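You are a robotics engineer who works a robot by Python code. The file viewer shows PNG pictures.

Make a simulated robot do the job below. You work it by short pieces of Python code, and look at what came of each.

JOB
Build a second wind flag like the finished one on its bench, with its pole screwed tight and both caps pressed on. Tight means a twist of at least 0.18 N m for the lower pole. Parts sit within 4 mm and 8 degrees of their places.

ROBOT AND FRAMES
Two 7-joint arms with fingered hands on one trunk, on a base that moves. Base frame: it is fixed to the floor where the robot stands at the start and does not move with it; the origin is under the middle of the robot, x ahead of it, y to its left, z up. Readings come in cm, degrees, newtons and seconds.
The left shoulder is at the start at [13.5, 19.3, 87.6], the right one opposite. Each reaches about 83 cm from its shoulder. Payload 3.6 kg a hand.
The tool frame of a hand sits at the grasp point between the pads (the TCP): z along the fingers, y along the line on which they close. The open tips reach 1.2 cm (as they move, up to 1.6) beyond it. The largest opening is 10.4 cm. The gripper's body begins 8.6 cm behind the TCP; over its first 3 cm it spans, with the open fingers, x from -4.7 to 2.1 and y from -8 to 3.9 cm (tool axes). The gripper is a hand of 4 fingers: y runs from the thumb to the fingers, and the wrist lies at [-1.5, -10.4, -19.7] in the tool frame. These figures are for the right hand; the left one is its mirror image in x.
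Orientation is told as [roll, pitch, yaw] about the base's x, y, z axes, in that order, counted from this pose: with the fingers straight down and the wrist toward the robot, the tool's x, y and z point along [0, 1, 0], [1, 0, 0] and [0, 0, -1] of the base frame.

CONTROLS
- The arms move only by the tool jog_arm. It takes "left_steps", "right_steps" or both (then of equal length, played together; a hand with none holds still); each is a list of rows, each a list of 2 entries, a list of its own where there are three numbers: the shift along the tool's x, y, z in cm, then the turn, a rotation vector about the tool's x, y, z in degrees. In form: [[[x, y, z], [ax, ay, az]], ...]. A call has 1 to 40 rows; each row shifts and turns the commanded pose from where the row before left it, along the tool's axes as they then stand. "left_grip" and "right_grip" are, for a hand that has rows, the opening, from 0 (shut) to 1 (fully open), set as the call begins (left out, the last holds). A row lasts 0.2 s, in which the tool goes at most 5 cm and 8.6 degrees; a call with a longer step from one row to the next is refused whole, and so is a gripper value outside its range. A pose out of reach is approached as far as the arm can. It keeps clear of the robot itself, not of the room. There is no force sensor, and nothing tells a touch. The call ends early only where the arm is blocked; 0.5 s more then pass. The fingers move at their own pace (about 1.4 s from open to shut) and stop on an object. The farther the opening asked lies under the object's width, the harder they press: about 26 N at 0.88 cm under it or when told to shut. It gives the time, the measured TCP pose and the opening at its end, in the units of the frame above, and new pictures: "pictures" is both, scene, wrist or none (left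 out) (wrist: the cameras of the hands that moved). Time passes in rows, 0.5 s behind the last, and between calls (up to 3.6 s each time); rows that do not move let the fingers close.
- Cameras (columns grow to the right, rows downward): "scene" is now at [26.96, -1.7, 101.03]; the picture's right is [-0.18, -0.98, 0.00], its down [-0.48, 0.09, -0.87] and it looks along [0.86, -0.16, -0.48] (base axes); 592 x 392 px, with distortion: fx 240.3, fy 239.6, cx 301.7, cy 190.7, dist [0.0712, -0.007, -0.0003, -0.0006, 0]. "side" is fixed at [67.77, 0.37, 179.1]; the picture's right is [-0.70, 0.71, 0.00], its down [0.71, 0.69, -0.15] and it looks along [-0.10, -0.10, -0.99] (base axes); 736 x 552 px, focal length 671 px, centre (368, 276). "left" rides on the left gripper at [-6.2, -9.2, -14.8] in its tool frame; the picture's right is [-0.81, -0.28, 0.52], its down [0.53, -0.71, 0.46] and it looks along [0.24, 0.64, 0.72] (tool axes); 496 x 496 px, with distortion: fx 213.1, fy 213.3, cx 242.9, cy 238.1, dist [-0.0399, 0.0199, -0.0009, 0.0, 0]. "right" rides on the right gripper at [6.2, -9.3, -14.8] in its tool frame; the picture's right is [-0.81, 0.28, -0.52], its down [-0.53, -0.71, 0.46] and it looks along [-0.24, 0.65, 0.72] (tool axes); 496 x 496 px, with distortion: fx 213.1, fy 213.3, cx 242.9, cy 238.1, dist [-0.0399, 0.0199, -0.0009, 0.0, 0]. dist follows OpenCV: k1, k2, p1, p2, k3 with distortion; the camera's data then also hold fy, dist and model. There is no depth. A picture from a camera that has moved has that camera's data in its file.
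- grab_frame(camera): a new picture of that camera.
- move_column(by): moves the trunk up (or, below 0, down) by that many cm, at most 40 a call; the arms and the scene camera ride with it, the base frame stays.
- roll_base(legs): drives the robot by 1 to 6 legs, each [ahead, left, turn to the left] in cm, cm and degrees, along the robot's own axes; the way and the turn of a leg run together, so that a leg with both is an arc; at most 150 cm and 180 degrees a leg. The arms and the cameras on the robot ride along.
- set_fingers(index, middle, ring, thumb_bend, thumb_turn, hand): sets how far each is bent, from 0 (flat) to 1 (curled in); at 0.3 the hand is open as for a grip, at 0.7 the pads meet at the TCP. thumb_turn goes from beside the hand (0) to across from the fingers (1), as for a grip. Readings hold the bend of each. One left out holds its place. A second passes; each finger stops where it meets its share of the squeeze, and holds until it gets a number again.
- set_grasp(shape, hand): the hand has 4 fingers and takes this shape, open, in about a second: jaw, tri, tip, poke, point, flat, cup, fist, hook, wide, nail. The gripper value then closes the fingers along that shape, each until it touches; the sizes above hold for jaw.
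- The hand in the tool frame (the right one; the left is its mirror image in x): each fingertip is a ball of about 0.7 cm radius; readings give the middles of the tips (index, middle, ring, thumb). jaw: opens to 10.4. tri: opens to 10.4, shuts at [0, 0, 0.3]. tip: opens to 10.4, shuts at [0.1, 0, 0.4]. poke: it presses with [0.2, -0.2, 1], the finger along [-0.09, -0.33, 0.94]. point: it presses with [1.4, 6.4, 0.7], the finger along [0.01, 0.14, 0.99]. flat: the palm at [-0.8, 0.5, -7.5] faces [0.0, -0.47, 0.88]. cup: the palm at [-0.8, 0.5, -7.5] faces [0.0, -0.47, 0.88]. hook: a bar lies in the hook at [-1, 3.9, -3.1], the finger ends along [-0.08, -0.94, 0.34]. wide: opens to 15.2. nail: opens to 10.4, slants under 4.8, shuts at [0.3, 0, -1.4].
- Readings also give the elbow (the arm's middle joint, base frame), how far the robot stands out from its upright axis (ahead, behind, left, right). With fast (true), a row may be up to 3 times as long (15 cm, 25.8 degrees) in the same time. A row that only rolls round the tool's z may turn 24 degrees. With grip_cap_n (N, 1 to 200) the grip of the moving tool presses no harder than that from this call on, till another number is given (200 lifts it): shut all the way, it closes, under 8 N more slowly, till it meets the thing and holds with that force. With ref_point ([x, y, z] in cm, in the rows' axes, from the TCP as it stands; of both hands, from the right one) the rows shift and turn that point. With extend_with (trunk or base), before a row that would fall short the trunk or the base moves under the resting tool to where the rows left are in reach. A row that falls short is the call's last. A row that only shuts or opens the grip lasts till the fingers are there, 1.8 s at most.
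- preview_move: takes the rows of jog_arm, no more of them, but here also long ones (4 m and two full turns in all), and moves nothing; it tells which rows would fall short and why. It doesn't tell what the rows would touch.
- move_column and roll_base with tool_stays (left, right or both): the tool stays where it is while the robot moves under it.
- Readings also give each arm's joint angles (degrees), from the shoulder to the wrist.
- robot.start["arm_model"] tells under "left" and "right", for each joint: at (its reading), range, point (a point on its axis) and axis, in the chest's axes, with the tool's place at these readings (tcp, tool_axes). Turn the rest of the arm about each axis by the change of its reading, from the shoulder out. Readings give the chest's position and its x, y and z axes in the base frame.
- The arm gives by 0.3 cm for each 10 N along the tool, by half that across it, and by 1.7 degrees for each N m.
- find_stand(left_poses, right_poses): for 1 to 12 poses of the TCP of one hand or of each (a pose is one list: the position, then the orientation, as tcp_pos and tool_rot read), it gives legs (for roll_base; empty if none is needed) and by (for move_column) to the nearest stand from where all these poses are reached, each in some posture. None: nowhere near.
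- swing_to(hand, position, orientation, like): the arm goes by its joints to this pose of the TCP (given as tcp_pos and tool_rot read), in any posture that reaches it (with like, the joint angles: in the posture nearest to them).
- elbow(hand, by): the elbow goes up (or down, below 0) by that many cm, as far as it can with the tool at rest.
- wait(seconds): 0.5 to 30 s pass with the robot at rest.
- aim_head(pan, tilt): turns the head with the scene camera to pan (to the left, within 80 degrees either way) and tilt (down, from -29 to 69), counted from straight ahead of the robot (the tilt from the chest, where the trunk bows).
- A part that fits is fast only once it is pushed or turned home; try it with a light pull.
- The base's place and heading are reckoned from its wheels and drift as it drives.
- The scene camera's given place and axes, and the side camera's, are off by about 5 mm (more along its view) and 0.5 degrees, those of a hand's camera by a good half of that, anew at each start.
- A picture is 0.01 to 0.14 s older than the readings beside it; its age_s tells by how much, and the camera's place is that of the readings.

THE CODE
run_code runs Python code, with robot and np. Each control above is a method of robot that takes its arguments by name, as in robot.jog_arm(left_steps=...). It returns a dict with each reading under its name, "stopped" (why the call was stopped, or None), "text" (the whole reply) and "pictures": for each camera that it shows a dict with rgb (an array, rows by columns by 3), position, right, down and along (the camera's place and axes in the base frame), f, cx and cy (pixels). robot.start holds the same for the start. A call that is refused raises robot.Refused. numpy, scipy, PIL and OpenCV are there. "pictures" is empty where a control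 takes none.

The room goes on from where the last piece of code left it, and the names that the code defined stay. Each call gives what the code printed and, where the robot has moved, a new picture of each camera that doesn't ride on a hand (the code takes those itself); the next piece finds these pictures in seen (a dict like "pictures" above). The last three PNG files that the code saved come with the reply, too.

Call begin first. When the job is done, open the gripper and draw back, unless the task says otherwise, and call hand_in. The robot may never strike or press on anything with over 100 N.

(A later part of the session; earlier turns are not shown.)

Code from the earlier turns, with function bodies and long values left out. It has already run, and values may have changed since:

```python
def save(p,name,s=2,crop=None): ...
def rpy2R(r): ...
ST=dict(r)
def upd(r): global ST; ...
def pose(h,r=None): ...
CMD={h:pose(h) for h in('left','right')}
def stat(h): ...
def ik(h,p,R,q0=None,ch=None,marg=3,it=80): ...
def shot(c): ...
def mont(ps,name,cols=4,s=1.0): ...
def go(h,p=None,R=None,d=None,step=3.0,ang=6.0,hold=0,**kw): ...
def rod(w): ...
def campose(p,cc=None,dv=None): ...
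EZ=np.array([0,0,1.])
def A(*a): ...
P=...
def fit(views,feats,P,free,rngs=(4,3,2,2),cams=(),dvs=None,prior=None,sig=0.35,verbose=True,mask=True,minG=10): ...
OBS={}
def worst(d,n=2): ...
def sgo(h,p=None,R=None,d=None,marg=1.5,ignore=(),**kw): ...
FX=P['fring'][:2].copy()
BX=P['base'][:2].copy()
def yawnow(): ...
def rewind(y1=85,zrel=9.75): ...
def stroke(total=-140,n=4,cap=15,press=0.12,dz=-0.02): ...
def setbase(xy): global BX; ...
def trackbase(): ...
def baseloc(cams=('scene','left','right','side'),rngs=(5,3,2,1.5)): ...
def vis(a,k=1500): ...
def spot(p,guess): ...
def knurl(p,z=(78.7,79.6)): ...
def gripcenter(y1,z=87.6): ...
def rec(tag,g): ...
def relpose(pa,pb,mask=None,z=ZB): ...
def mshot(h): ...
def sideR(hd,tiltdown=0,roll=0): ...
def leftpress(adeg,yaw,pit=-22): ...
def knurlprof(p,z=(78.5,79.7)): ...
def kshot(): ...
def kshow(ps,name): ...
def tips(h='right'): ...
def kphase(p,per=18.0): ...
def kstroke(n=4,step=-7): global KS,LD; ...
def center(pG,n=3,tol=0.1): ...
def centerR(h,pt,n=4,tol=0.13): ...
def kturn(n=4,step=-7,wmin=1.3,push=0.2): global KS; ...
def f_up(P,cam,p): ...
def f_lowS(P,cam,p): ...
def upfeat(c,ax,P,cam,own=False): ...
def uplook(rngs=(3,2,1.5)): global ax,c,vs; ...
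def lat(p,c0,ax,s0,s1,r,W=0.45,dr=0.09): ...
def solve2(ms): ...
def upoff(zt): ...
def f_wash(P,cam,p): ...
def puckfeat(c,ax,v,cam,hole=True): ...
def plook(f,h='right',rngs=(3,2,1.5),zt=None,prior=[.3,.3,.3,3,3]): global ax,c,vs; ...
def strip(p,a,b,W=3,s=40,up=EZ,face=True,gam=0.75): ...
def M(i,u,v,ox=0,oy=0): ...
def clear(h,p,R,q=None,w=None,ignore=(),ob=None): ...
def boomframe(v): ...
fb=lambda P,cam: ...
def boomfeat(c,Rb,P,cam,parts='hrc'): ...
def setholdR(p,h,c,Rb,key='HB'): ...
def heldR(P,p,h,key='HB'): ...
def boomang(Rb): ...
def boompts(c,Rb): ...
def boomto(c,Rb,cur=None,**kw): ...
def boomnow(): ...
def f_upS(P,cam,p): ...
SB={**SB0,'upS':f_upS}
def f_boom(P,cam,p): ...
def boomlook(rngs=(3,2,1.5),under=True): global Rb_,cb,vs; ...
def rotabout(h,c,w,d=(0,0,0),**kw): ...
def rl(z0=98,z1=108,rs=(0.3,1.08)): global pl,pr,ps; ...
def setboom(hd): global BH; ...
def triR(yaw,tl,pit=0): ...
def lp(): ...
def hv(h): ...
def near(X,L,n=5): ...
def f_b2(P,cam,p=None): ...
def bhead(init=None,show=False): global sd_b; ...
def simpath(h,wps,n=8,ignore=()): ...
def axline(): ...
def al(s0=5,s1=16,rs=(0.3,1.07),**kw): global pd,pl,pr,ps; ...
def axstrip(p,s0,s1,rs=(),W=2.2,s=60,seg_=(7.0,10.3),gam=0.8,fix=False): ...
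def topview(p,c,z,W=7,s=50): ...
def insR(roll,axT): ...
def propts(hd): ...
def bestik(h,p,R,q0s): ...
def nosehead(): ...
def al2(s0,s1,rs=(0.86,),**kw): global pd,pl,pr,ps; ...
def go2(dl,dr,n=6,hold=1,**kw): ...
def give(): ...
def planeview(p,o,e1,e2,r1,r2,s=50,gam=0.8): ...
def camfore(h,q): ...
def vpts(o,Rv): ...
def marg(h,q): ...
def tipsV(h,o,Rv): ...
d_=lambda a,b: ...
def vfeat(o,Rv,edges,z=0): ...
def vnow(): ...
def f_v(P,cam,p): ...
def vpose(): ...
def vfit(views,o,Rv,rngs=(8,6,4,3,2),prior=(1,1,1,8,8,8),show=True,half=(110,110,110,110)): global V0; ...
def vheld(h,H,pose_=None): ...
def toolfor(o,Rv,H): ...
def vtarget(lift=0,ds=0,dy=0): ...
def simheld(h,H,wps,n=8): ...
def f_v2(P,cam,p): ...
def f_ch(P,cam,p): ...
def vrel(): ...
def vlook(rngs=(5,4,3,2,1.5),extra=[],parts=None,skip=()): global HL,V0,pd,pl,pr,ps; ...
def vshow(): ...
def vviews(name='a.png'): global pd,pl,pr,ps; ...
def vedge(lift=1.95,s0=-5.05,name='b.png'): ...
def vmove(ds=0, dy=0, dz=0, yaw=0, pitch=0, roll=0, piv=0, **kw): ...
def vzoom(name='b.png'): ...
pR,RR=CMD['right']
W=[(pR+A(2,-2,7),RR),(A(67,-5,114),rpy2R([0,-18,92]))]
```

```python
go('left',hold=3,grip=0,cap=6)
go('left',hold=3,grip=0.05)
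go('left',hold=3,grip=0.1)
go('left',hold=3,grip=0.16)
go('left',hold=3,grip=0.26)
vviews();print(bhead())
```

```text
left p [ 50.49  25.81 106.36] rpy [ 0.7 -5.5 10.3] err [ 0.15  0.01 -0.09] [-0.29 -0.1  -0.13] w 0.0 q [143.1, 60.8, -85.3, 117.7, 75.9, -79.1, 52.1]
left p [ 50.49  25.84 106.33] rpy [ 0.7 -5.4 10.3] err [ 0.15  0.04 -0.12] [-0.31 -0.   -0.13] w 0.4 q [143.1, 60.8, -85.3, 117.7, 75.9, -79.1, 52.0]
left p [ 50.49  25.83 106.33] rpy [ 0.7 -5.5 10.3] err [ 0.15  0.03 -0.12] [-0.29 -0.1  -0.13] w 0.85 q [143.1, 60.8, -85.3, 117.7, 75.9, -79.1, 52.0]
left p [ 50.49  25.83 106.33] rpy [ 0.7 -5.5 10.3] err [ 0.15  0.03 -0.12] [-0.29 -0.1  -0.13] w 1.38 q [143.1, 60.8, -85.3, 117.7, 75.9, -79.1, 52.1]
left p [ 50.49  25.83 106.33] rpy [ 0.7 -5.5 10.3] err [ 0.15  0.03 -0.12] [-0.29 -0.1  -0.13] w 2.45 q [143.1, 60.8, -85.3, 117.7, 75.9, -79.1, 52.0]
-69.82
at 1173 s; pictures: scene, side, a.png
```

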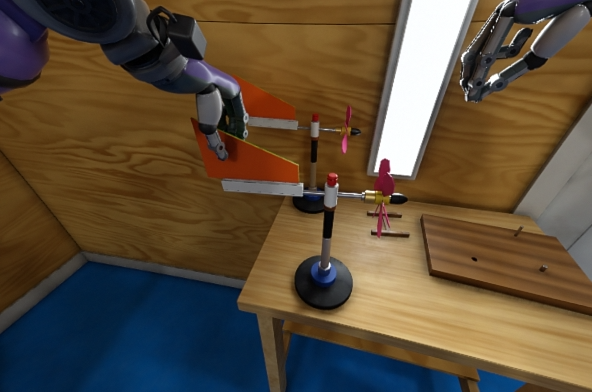

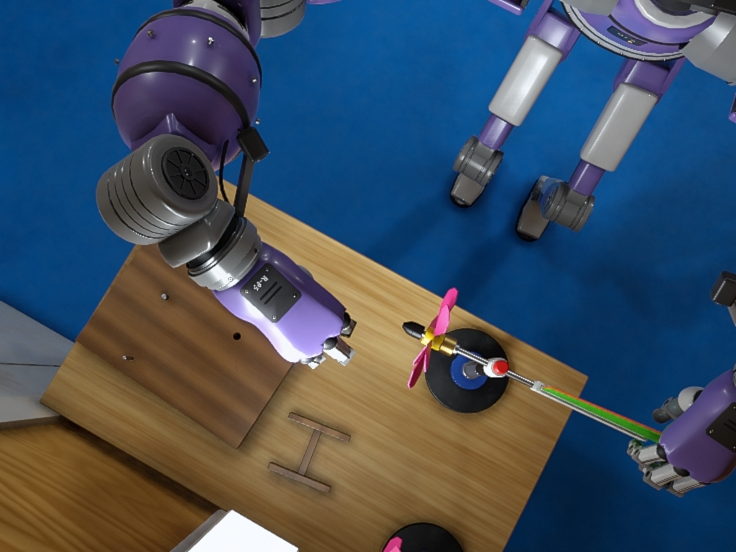

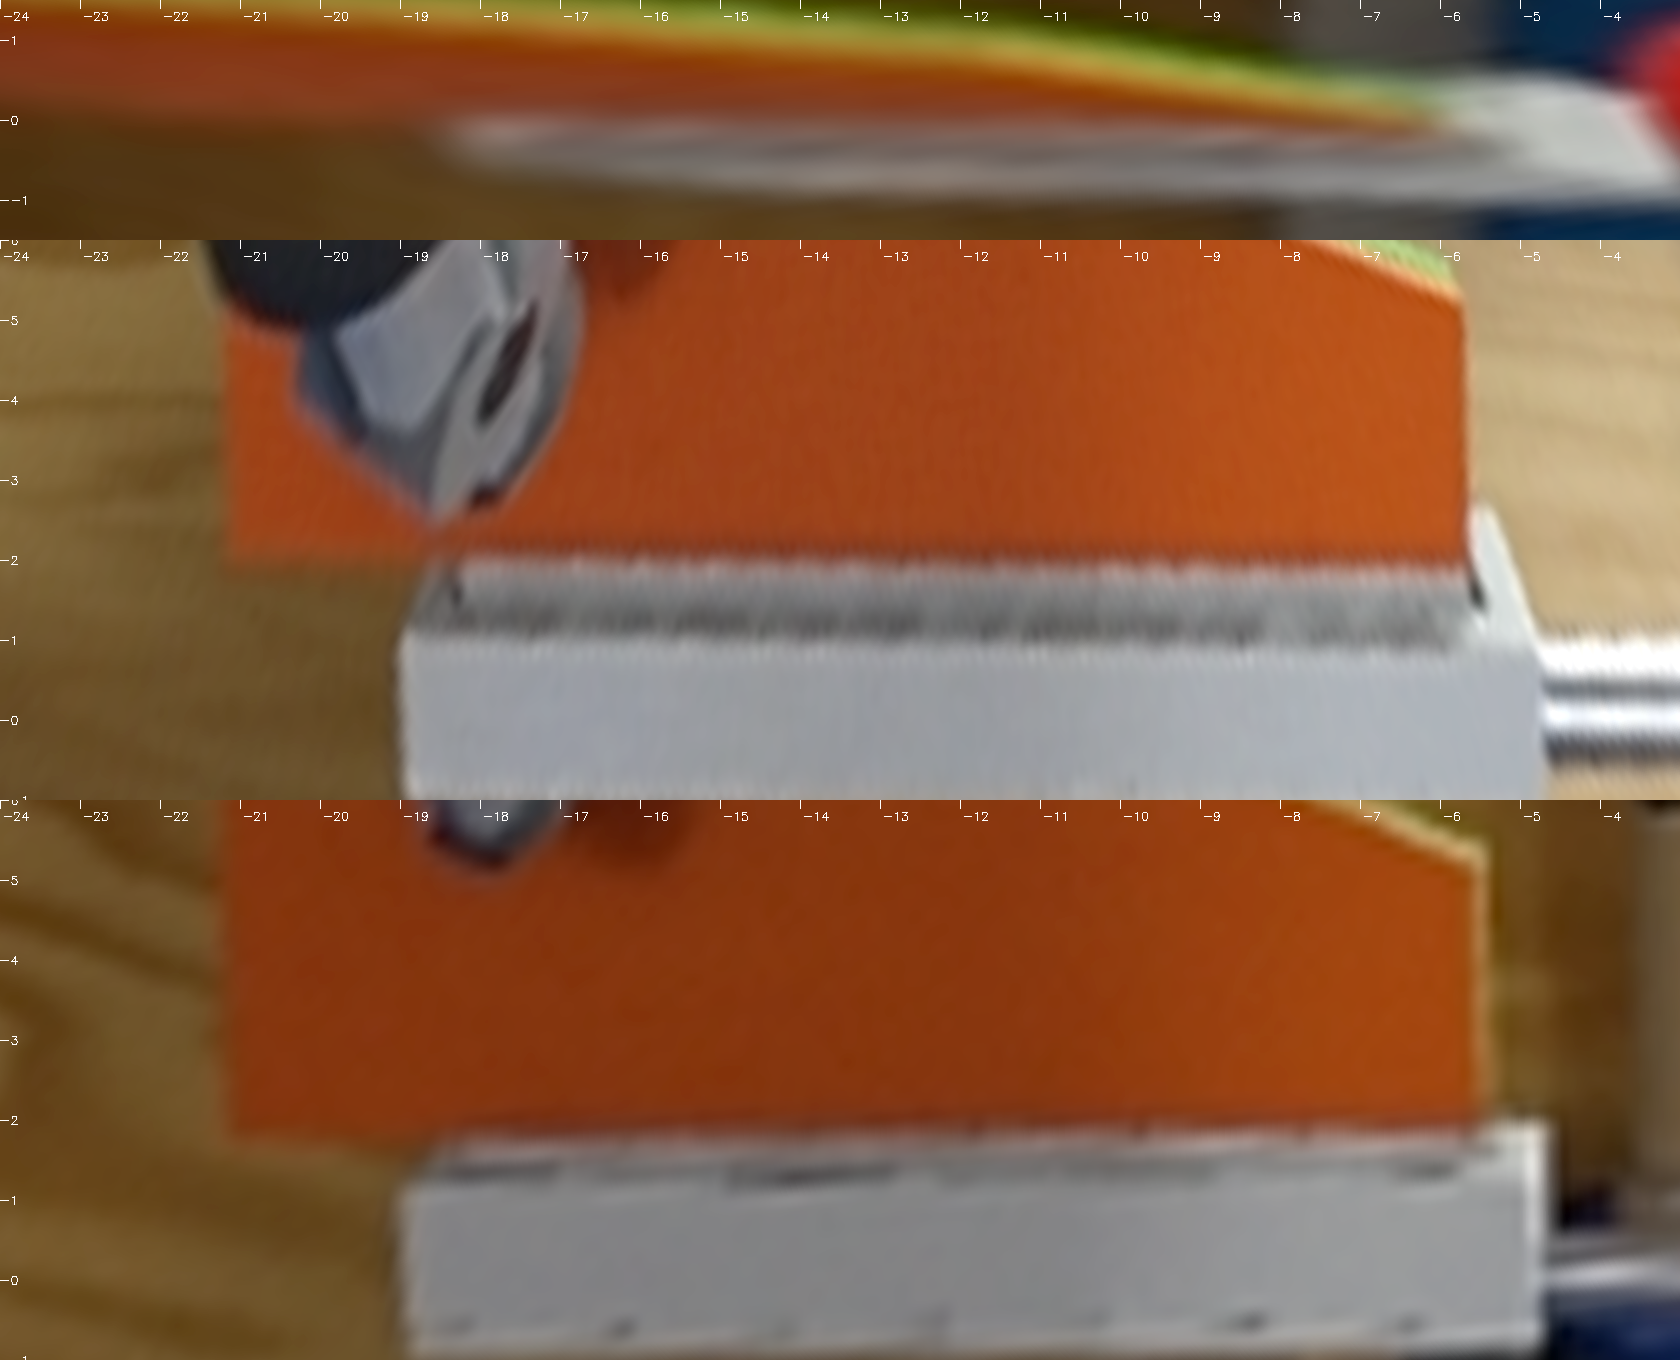

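```python
go('left',hold=3,grip=0.45,cap=200)
pL,RL=CMD['left']
simpath('left',[(pL+A(0,0,5),RL),(pL+A(0,0,10),RL),(pL+A(-4,2,13),RL)])
q=ST['left_joint angles']
for dz in(3,6,10):
    q,e=ik('left',pL+A(0,0,dz),RL,q);print(dz,q.round(),e)
```

```text
left p [ 50.49  25.83 106.33] rpy [ 0.7 -5.5 10.3] err [ 0.15  0.03 -0.12] [-0.29 -0.1  -0.13] w 4.35 q [143.1, 60.8, -85.3, 117.7, 75.9, -79.1, 52.0]
[ 50.34  25.8  111.45] rot 0 e 0.01 [148.  58. -83. 113.  81. -84.  49.] [('boom', 5.8), ('stud', 15.3), ('nprop', 22.1)]
[ 50.34  25.8  116.45] rot 0 e 0.01 [153.  54. -80. 106.  85. -89.  45.] [('boom', 10.6), ('stud', 17.5), ('nprop', 23.2)]
[ 46.34  27.8  119.45] rot 0 e 0.01 [157.  59. -78. 106.  90. -94.  42.] [('boom', 15.3), ('stud', 20.7), ('other', 24.5)]
3 [146.  59. -84. 115.  79. -82.  50.] 0.0006672128861011067
6 [149.  57. -82. 111.  82. -85.  48.] 0.0006978009246269684
10 [153.  54. -80. 105.  85. -89.  45.] 0.0018628710085846218
at 1174 s; pictures: scene, side
```

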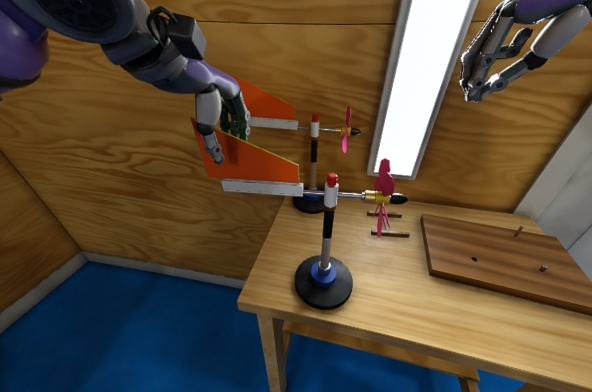

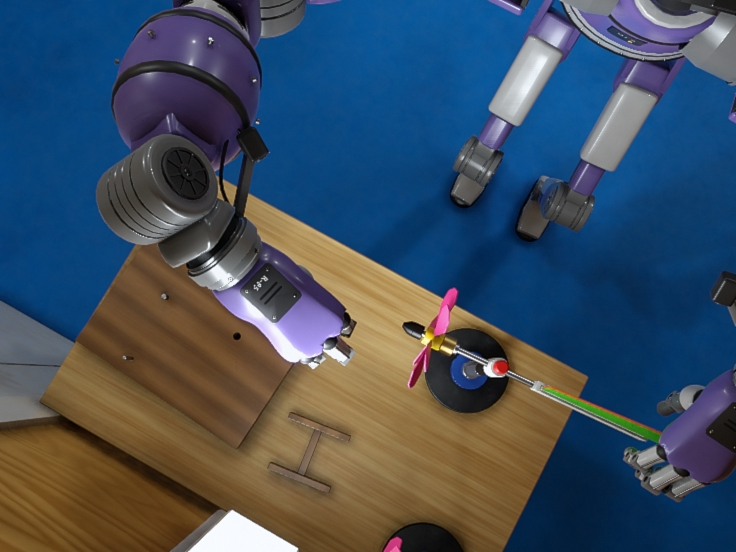

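```python
go('left',d=(0,0,8.5),step=1.0)
R2=rpy2R([0,-25,10])
simpath('left',[(pL+A(0,1,13),R2)])
sgo('left',pL+A(0,1,13),R2,step=1.0,ang=4)
print(camfore('left',ST['left_joint angles']),bhead())
pl=mshot('left');pr=mshot('right');mont([pl,pr],'a.png',2,1.8)
```

```text
left p [ 50.41  25.87 114.79] rpy [ 0.7 -5.4 10.3] err [ 0.07  0.07 -0.16] [-0.31 -0.   -0.13] w 4.35 q [150.5, 55.5, -80.7, 107.5, 83.9, -87.1, 46.1]
[ 50.34  26.8  119.45] rot 20 e 0.02 [151.  64. -77. 118.  73. -77.  51.] [('boom', 13.8), ('stud', 19.7), ('other', 24.5)]
left p [ 50.35  26.86 119.42] rpy [  0.1 -25.   10.2] err [ 0.01  0.06 -0.03] [0.09 0.02 0.24] w 4.37 q [150.4, 63.6, -76.2, 118.2, 72.5, -77.6, 50.4]
9.1 -70.3
at 1178 s; pictures: scene, side, a.png
```

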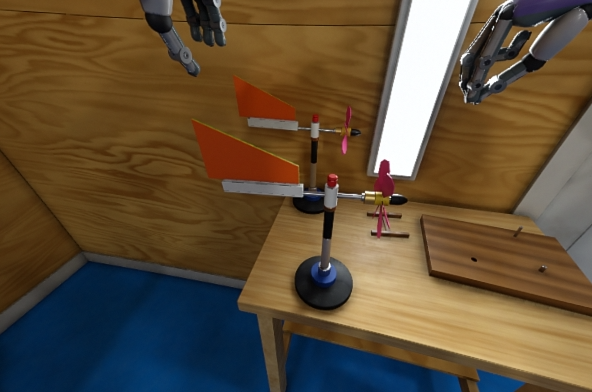

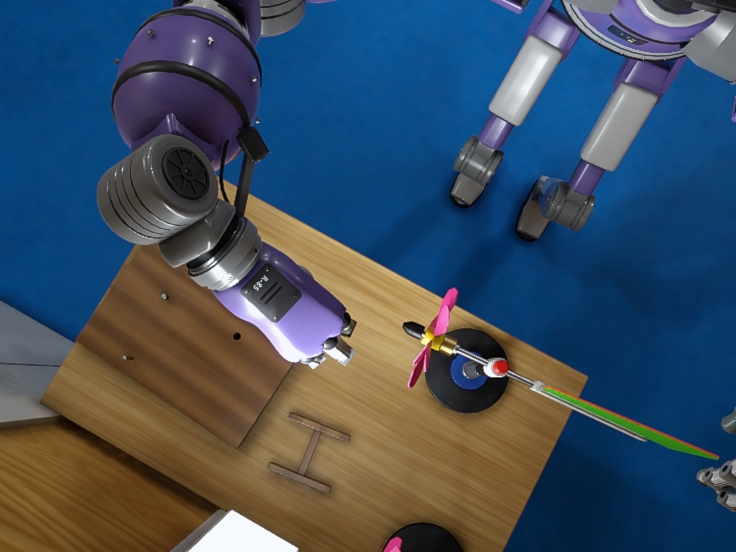

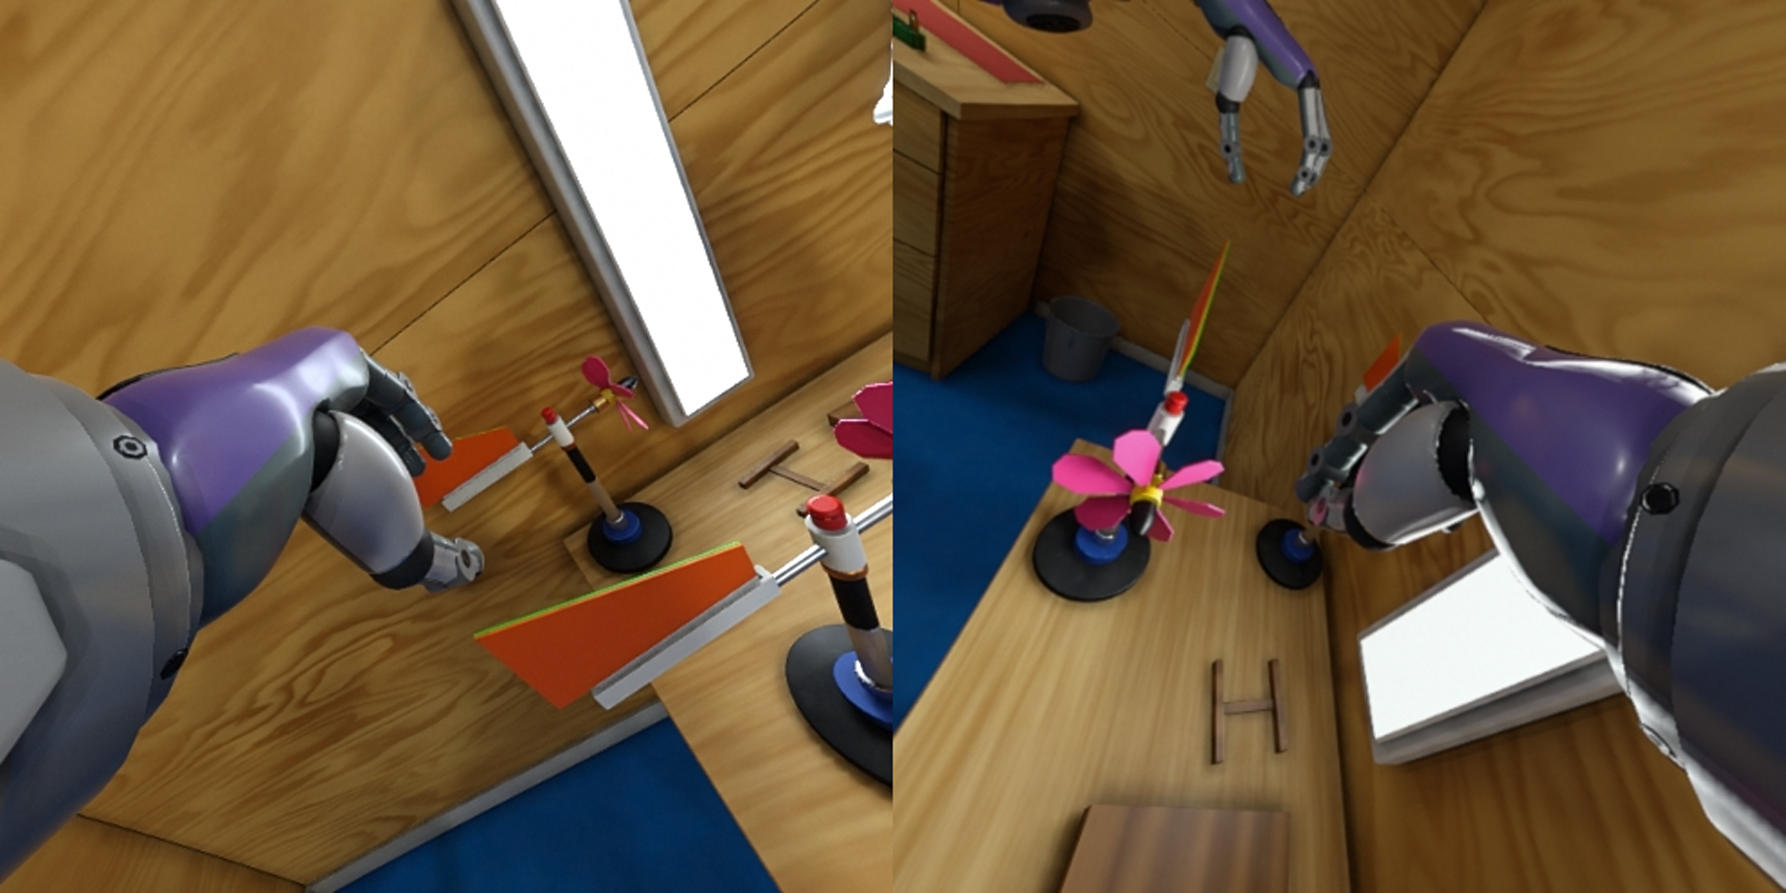

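```python
ps=shot('scene');fit([ps],SB,P,[],rngs=(4,3,2,1.5),dvs=(0.15,0.15),verbose=False)
def flagview(p,X,hd,r1=(-23,14),r2=(-26,14),s=25,off=0):
    dd=hv(hd);dd=A(dd[0],dd[1],0);return planeview(p,A(X[0],X[1],98.95)+np.cross(EZ,dd)*off,dd,EZ,r1,r2,s)
print(hv(-70),BX,FX)
mont([flagview(ps,BX,-70.3),flagview(ps,FX,-70)],'a.png',2,1)
save(np.vstack([flagview(ps,BX,-70.3,r2=(-4,6),s=48),flagview(ps,FX,-70,r2=(-4,6),s=48)]),'b.png',1)
```

```text
[ 0.34 -0.94  0.  ] [56.16 10.24] [81.68 25.65]
at 1178 s; pictures: a.png, b.png
```

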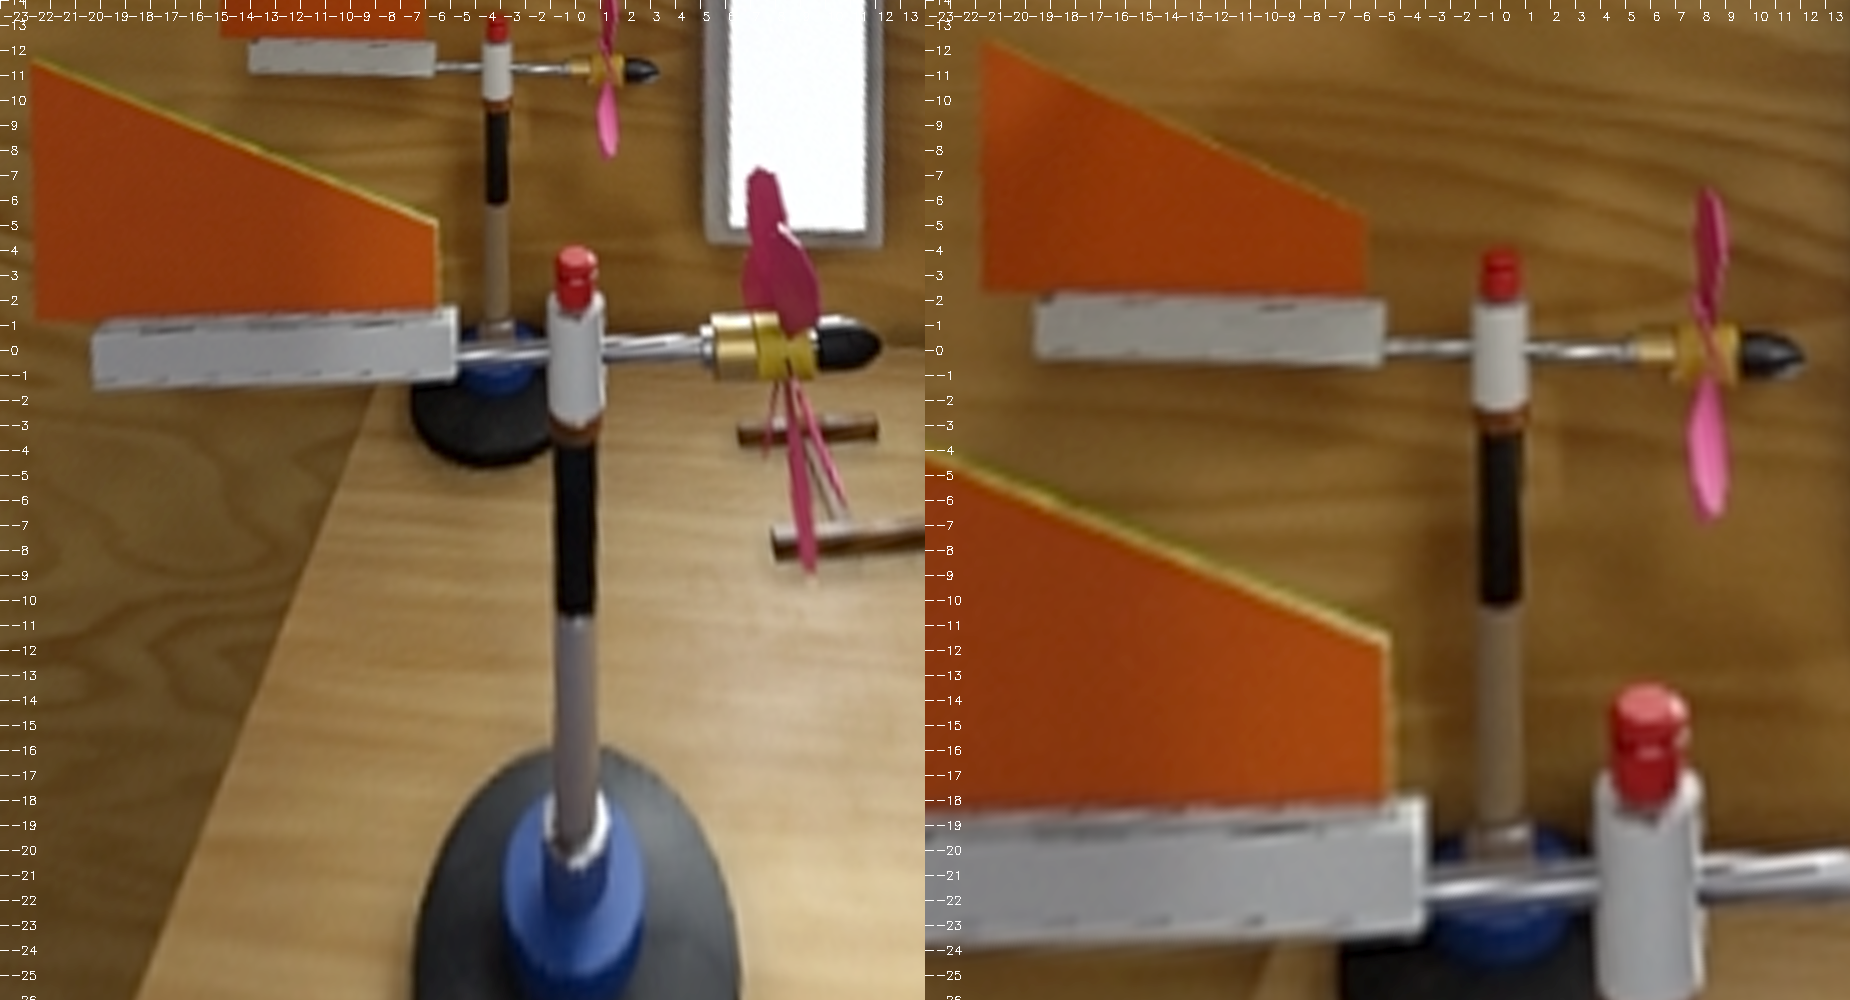

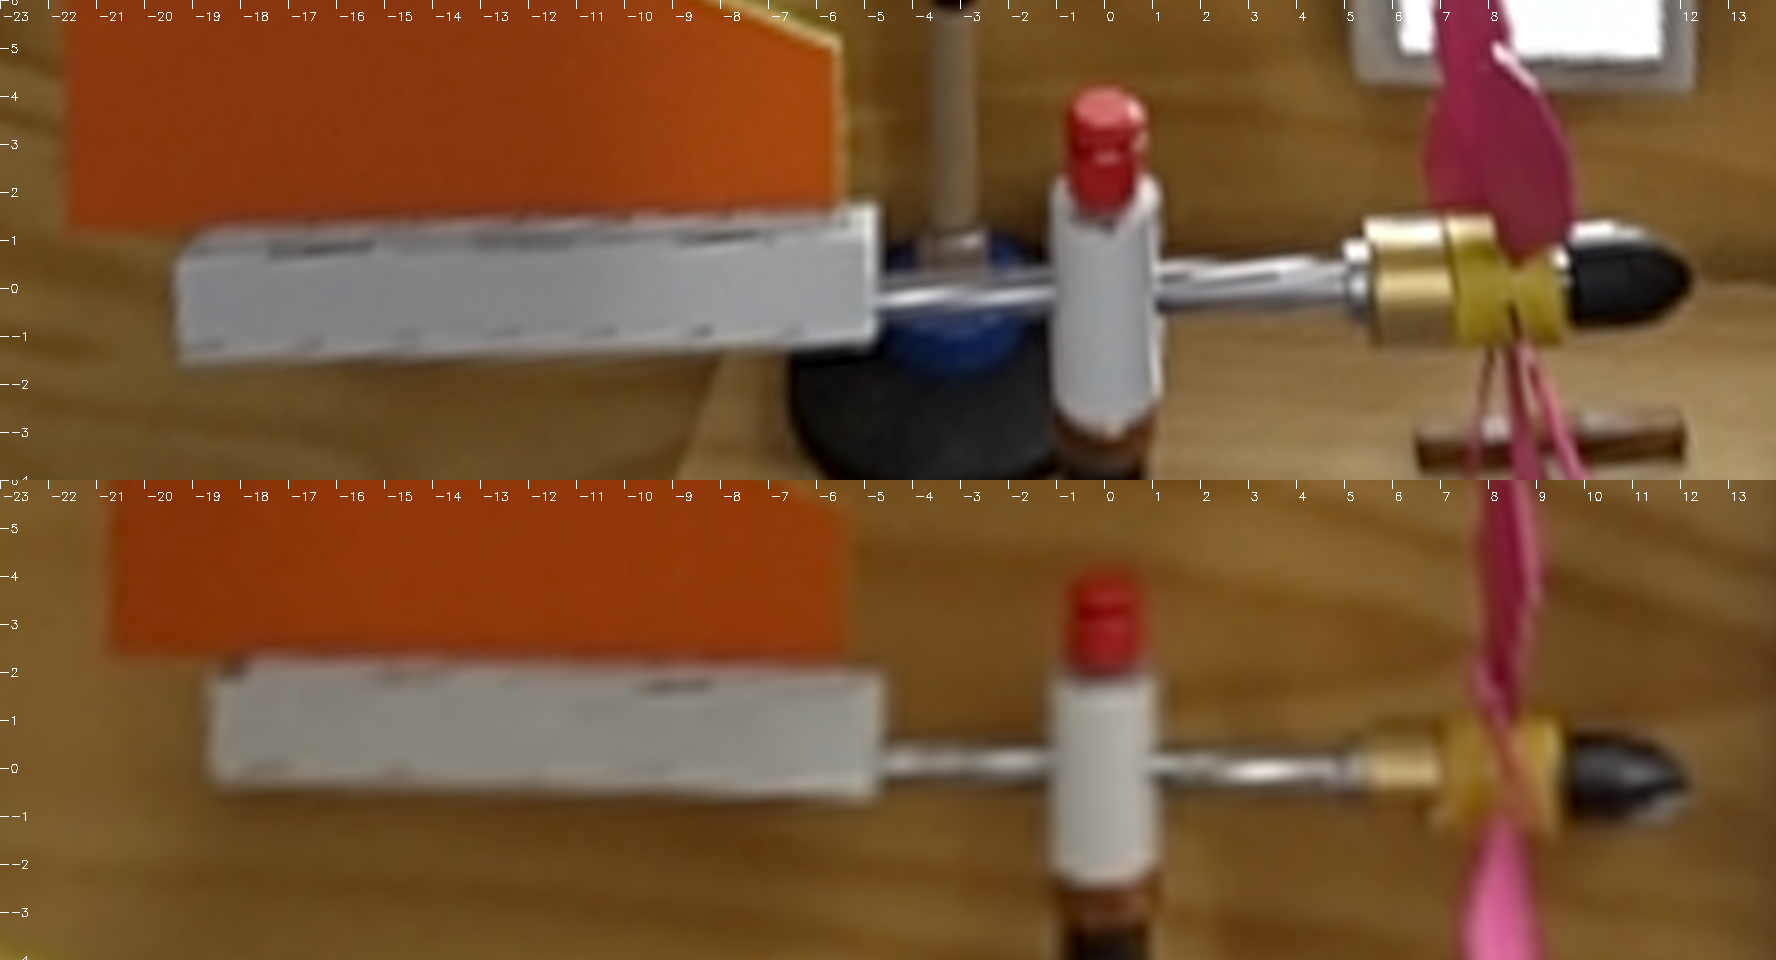

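```python
fit([pl],SB,P,[],rngs=(4,3,2,1.5),dvs=(0.15,0.15),verbose=False)
OBS['nvane']=np.array([axline()[0]+axline()[1]*s+EZ*z for s in np.arange(-21.5,-5,1.0) for z in np.arange(1,1.8+3.4+(-5.3-s)*6.85/16+0.5,1.0)]) if isinstance(OBS['nprop'],np.ndarray) and OBS['nprop'].shape[1]==3 else None
print({k:(type(v),getattr(v,'shape',None)) for k,v in OBS.items()})
ims=[]
for p in(ps,pl):
    for X,hd in((BX,-68.7),(FX,-72)):
        ims.append(flagview(p,X,hd,r1=(-23,2),r2=(-2.5,4),s=60,off=-0.2))
        dd=hv(hd);print(p['cam'],(campose(p)[0]-A(X[0],X[1],98.95))@np.c_[dd,np.cross(EZ,dd),EZ])
save(np.vstack(ims),'b.png',1)
```

```text
{'fin': (<class 'numpy.ndarray'>, (226, 4)), 'stud': (<class 'numpy.ndarray'>, (26, 4)), 'boom': (<class 'numpy.ndarray'>, (37, 4)), 'board': (<class 'numpy.ndarray'>, (98, 4)), 'nprop': (<class 'numpy.ndarray'>, (160, 4)), 'nvane': (<class 'NoneType'>, None)}
scene [ -0.9  -33.29  24.14]
scene [  7.79 -62.31  24.14]
left [-14.36 -15.25  30.08]
left [ -6.68 -45.08  30.08]
at 1178 s; pictures: b.png
```

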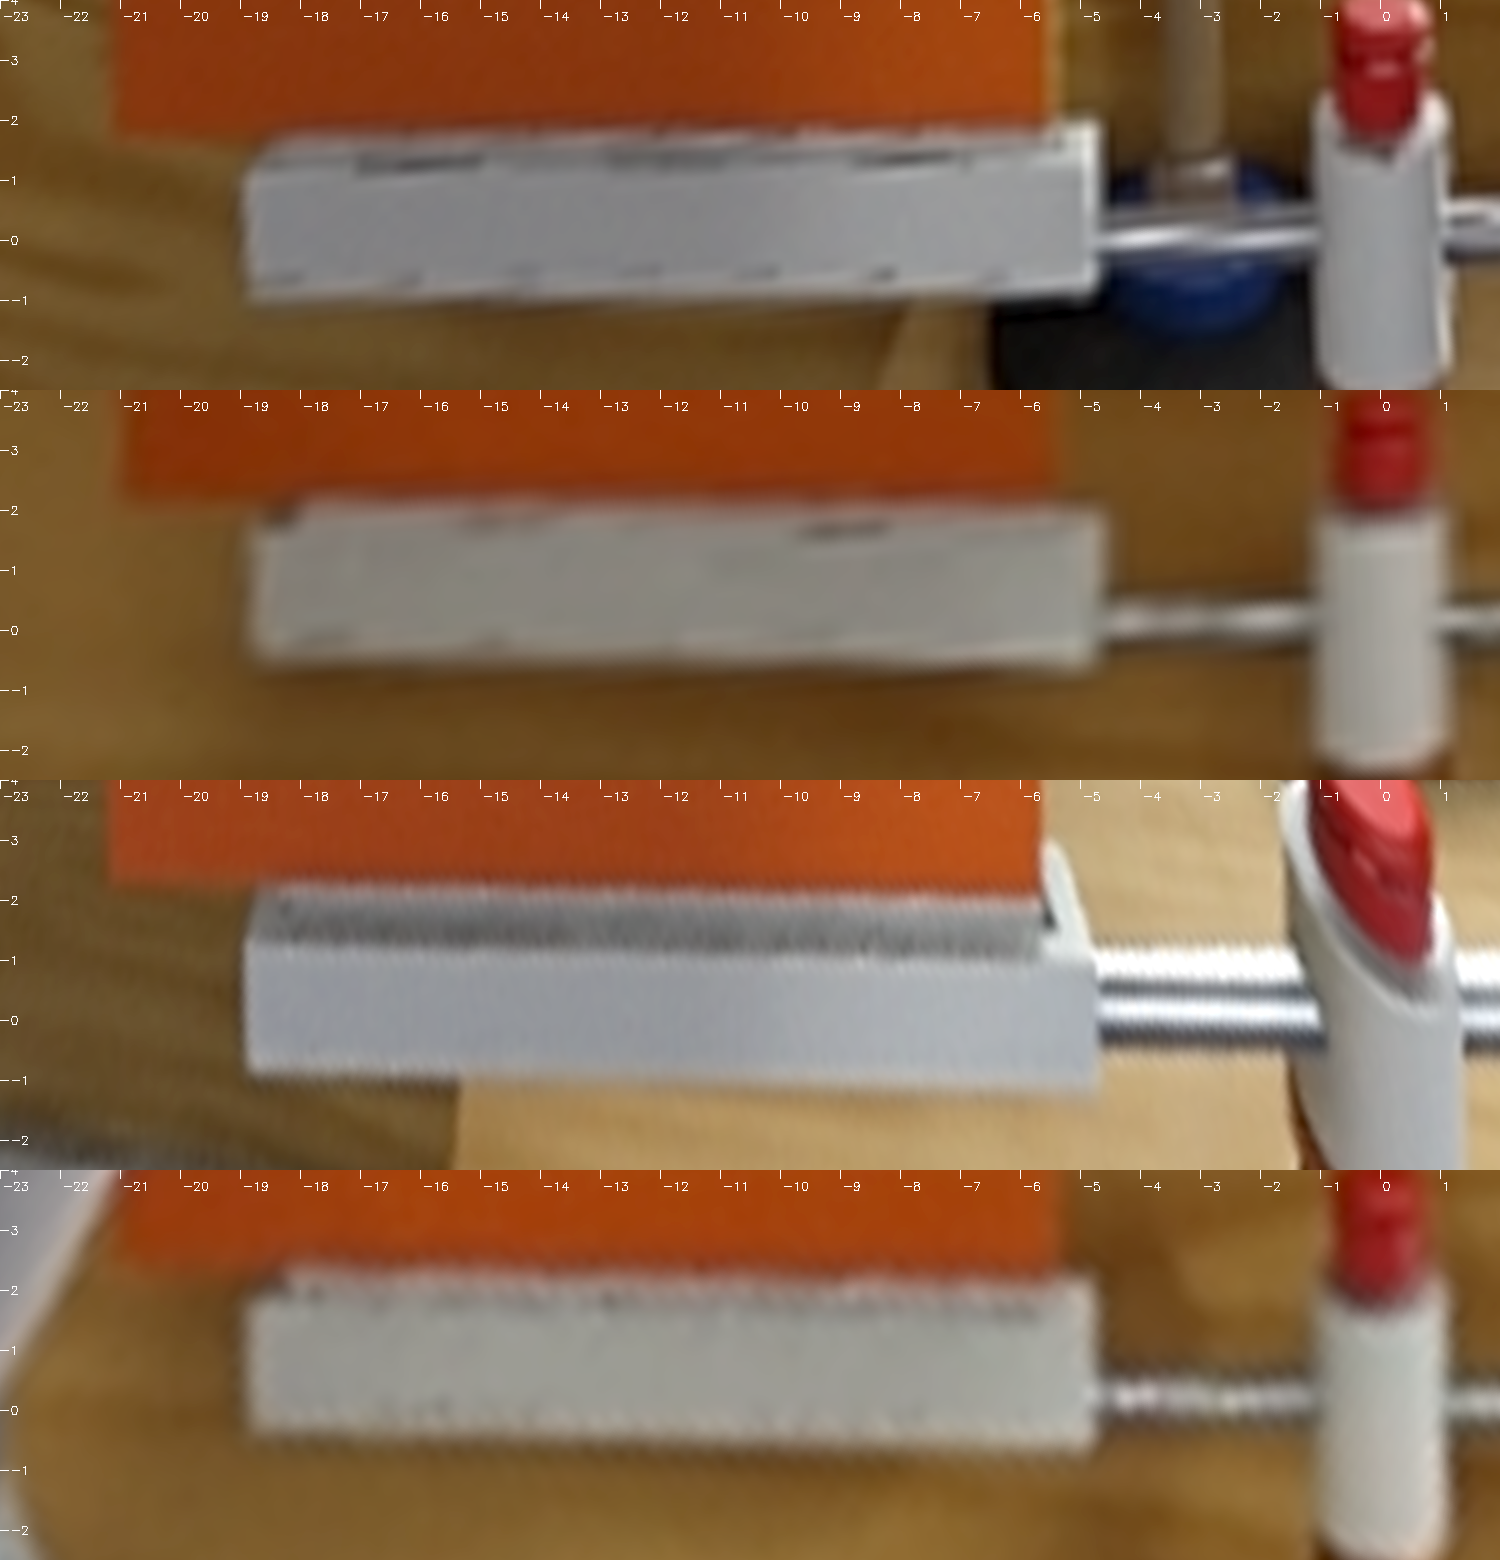

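```python
c,d=axline()
OBS['nvane']=np.array([[*(c+d*s+EZ*z),0.7] for s in np.arange(-21.5,-5,1.0) for z in np.arange(1,1.8+3.4+(-5.3-s)*6.85/16+0.5,1.0)])
s0=dict(robot.start['pictures']['scene']);s0['cam']='scene';s0['st']=robot.start
print(s0.keys())
try:
    ims=[flagview(s0,FX,-72,s=22),flagview(ps,FX,-72,s=22)]
    mont(ims,'a.png',2,1)
except Exception as e: print('err',e)
mont([robot.start['pictures']['side'],shot('side')],'b.png',2,1.25)
pL,RL=CMD['left'];pR,RR=CMD['right']
WL=[(A(40,36,119),rpy2R([0,-40,10]))]
simpath('left',WL)
WR=[(A(60,-22,114),rpy2R([0,-22,85]))]
simpath('right',WR)
```

```text
dict_keys(['position', 'right', 'down', 'along', 'f', 'cx', 'cy', 'fy', 'dist', 'model', 'age_s', 'rgb', 'cam', 'st'])
[ 40.  36. 119.] rot 15 e 0.00 [149.  98. -73. 132.  77. -57.  36.] [('nvane', 6.2), ('boom', 16.8), ('stud', 24.3)]
[ 60. -22. 114.] rot 8 e 0.00 [138.  75. -76.  88. -42.  79. 135.] [('nprop', 12.6), ('boom', 16.0), ('stud', 21.4)]
at 1178 s; pictures: a.png, b.png
```

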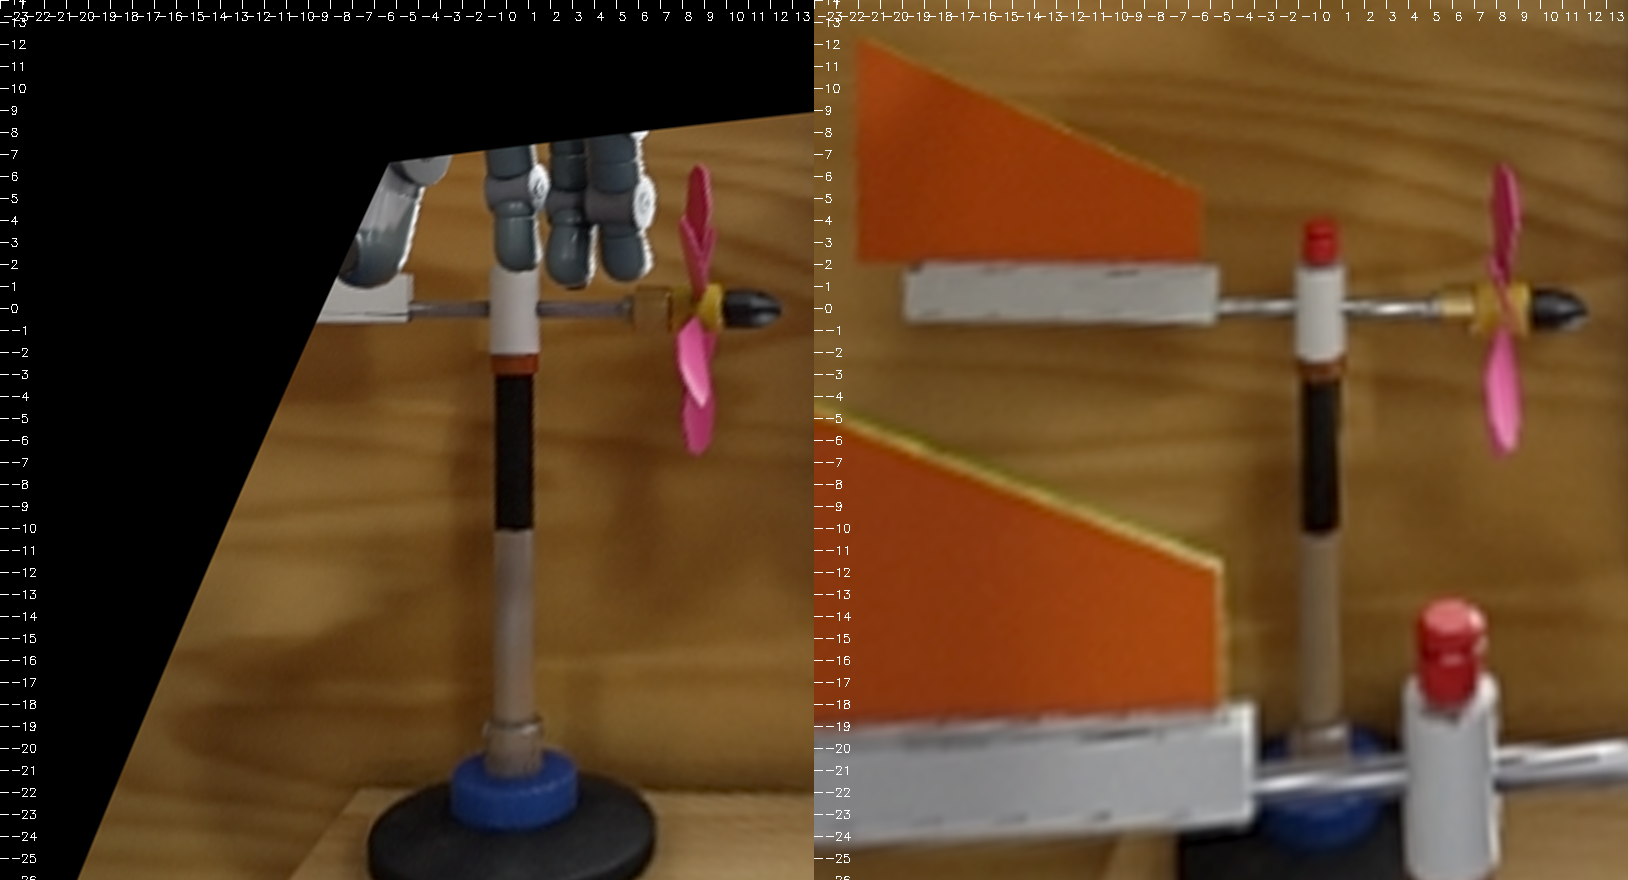

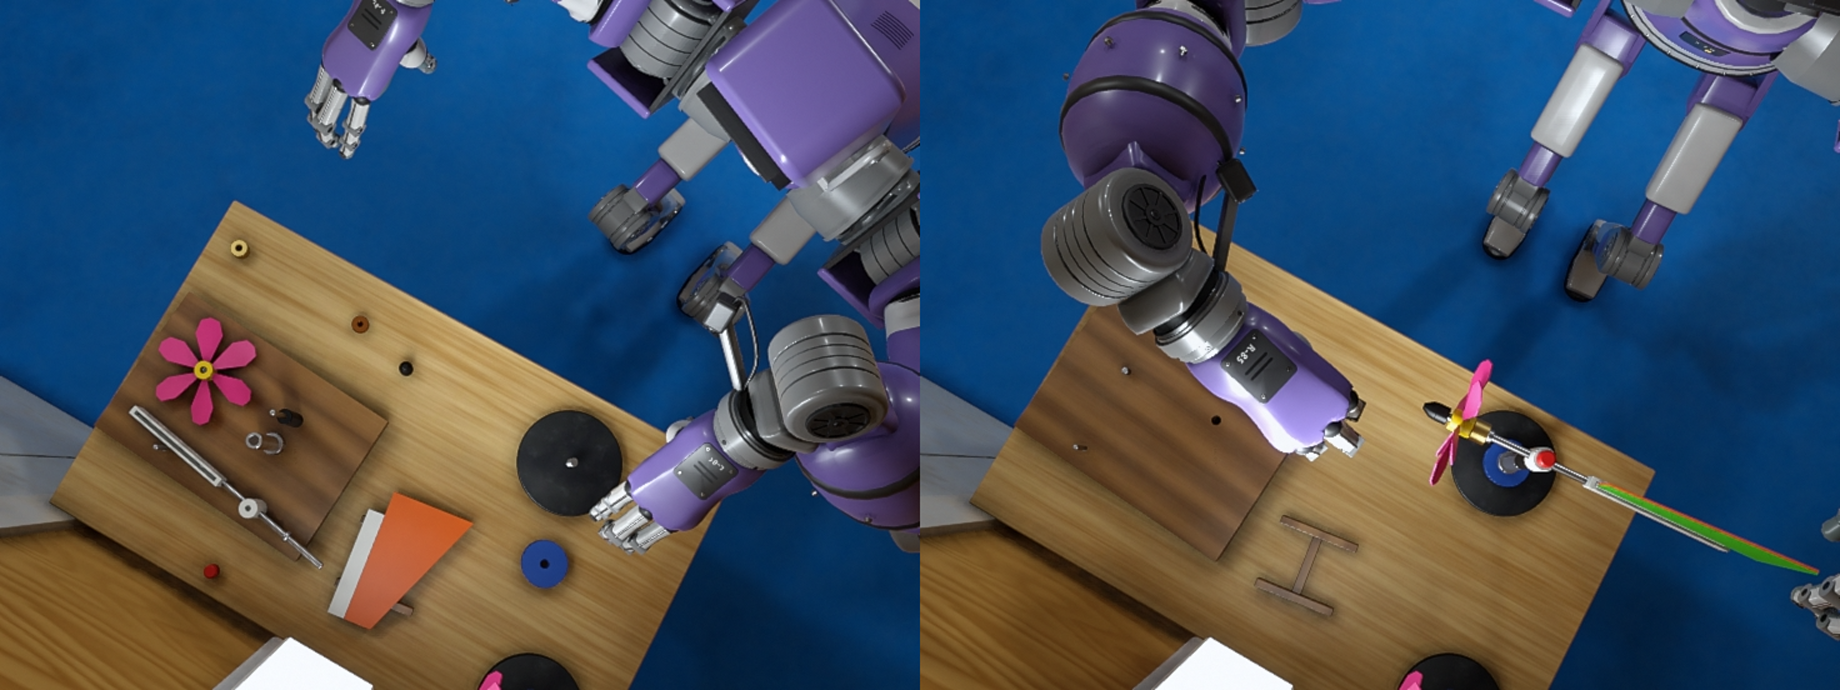

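```python
sgo('left',A(43,37,122),rpy2R([0,-33,10]),step=1.5,ang=3)
go('left',hold=6,grip=1.0)
sgo('right',A(60,-22,114),rpy2R([0,-22,85]),step=1.5,ang=3)
go('right',hold=8,grip=1.0,cap=200)
for h in('left','right'): print(h,worst(clear(h,*pose(h),ST[h+'_joint angles']),3),camfore(h,ST[h+'_joint angles']))
upd(robot.wait(seconds=5))
ps=shot('scene');fit([ps],SB,P,[],rngs=(4,3,2,1.5),dvs=(0.15,0.15),verbose=False)
print(bhead())
mont([flagview(ps,BX,-68.7),flagview(ps,FX,-72)],'a.png',2,1)
```

```text
left p [ 43.21  37.09 121.8 ] rpy [ -0.4 -32.9  10.3] err [ 0.21  0.09 -0.2 ] [-0.35  0.04  0.08] w 4.37 q [148.3, 84.6, -69.0, 118.1, 81.1, -68.4, 31.1]
left p [ 43.25  37.05 121.78] rpy [ -0.4 -32.8  10.3] err [ 0.25  0.05 -0.22] [-0.37  0.14  0.08] w 9.75 q [148.3, 84.5, -69.0, 118.2, 81.1, -68.4, 31.2]
right p [ 60.03 -21.67 114.17] rpy [  0.4 -21.9  85.1] err [0.03 0.33 0.17] [-0.07  0.38  0.25] w 0.01 q [137.2, 74.1, -74.0, 87.7, -42.2, 79.7, 135.4]
right p [ 60.06 -21.68 114.21] rpy [  0.4 -21.9  85. ] err [0.06 0.32 0.21] [-0.07  0.38  0.15] w 9.79 q [137.2, 74.0, -74.0, 87.5, -42.2, 79.7, 135.4]
left [('nvane', 12.5), ('boom', 21.6), ('other', 24.5)] 9.1
right [('nprop', 20.1), ('boom', 22.5), ('other', 24.5)] 6.1
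-70.66
at 1205 s; pictures: scene, side, a.png
```

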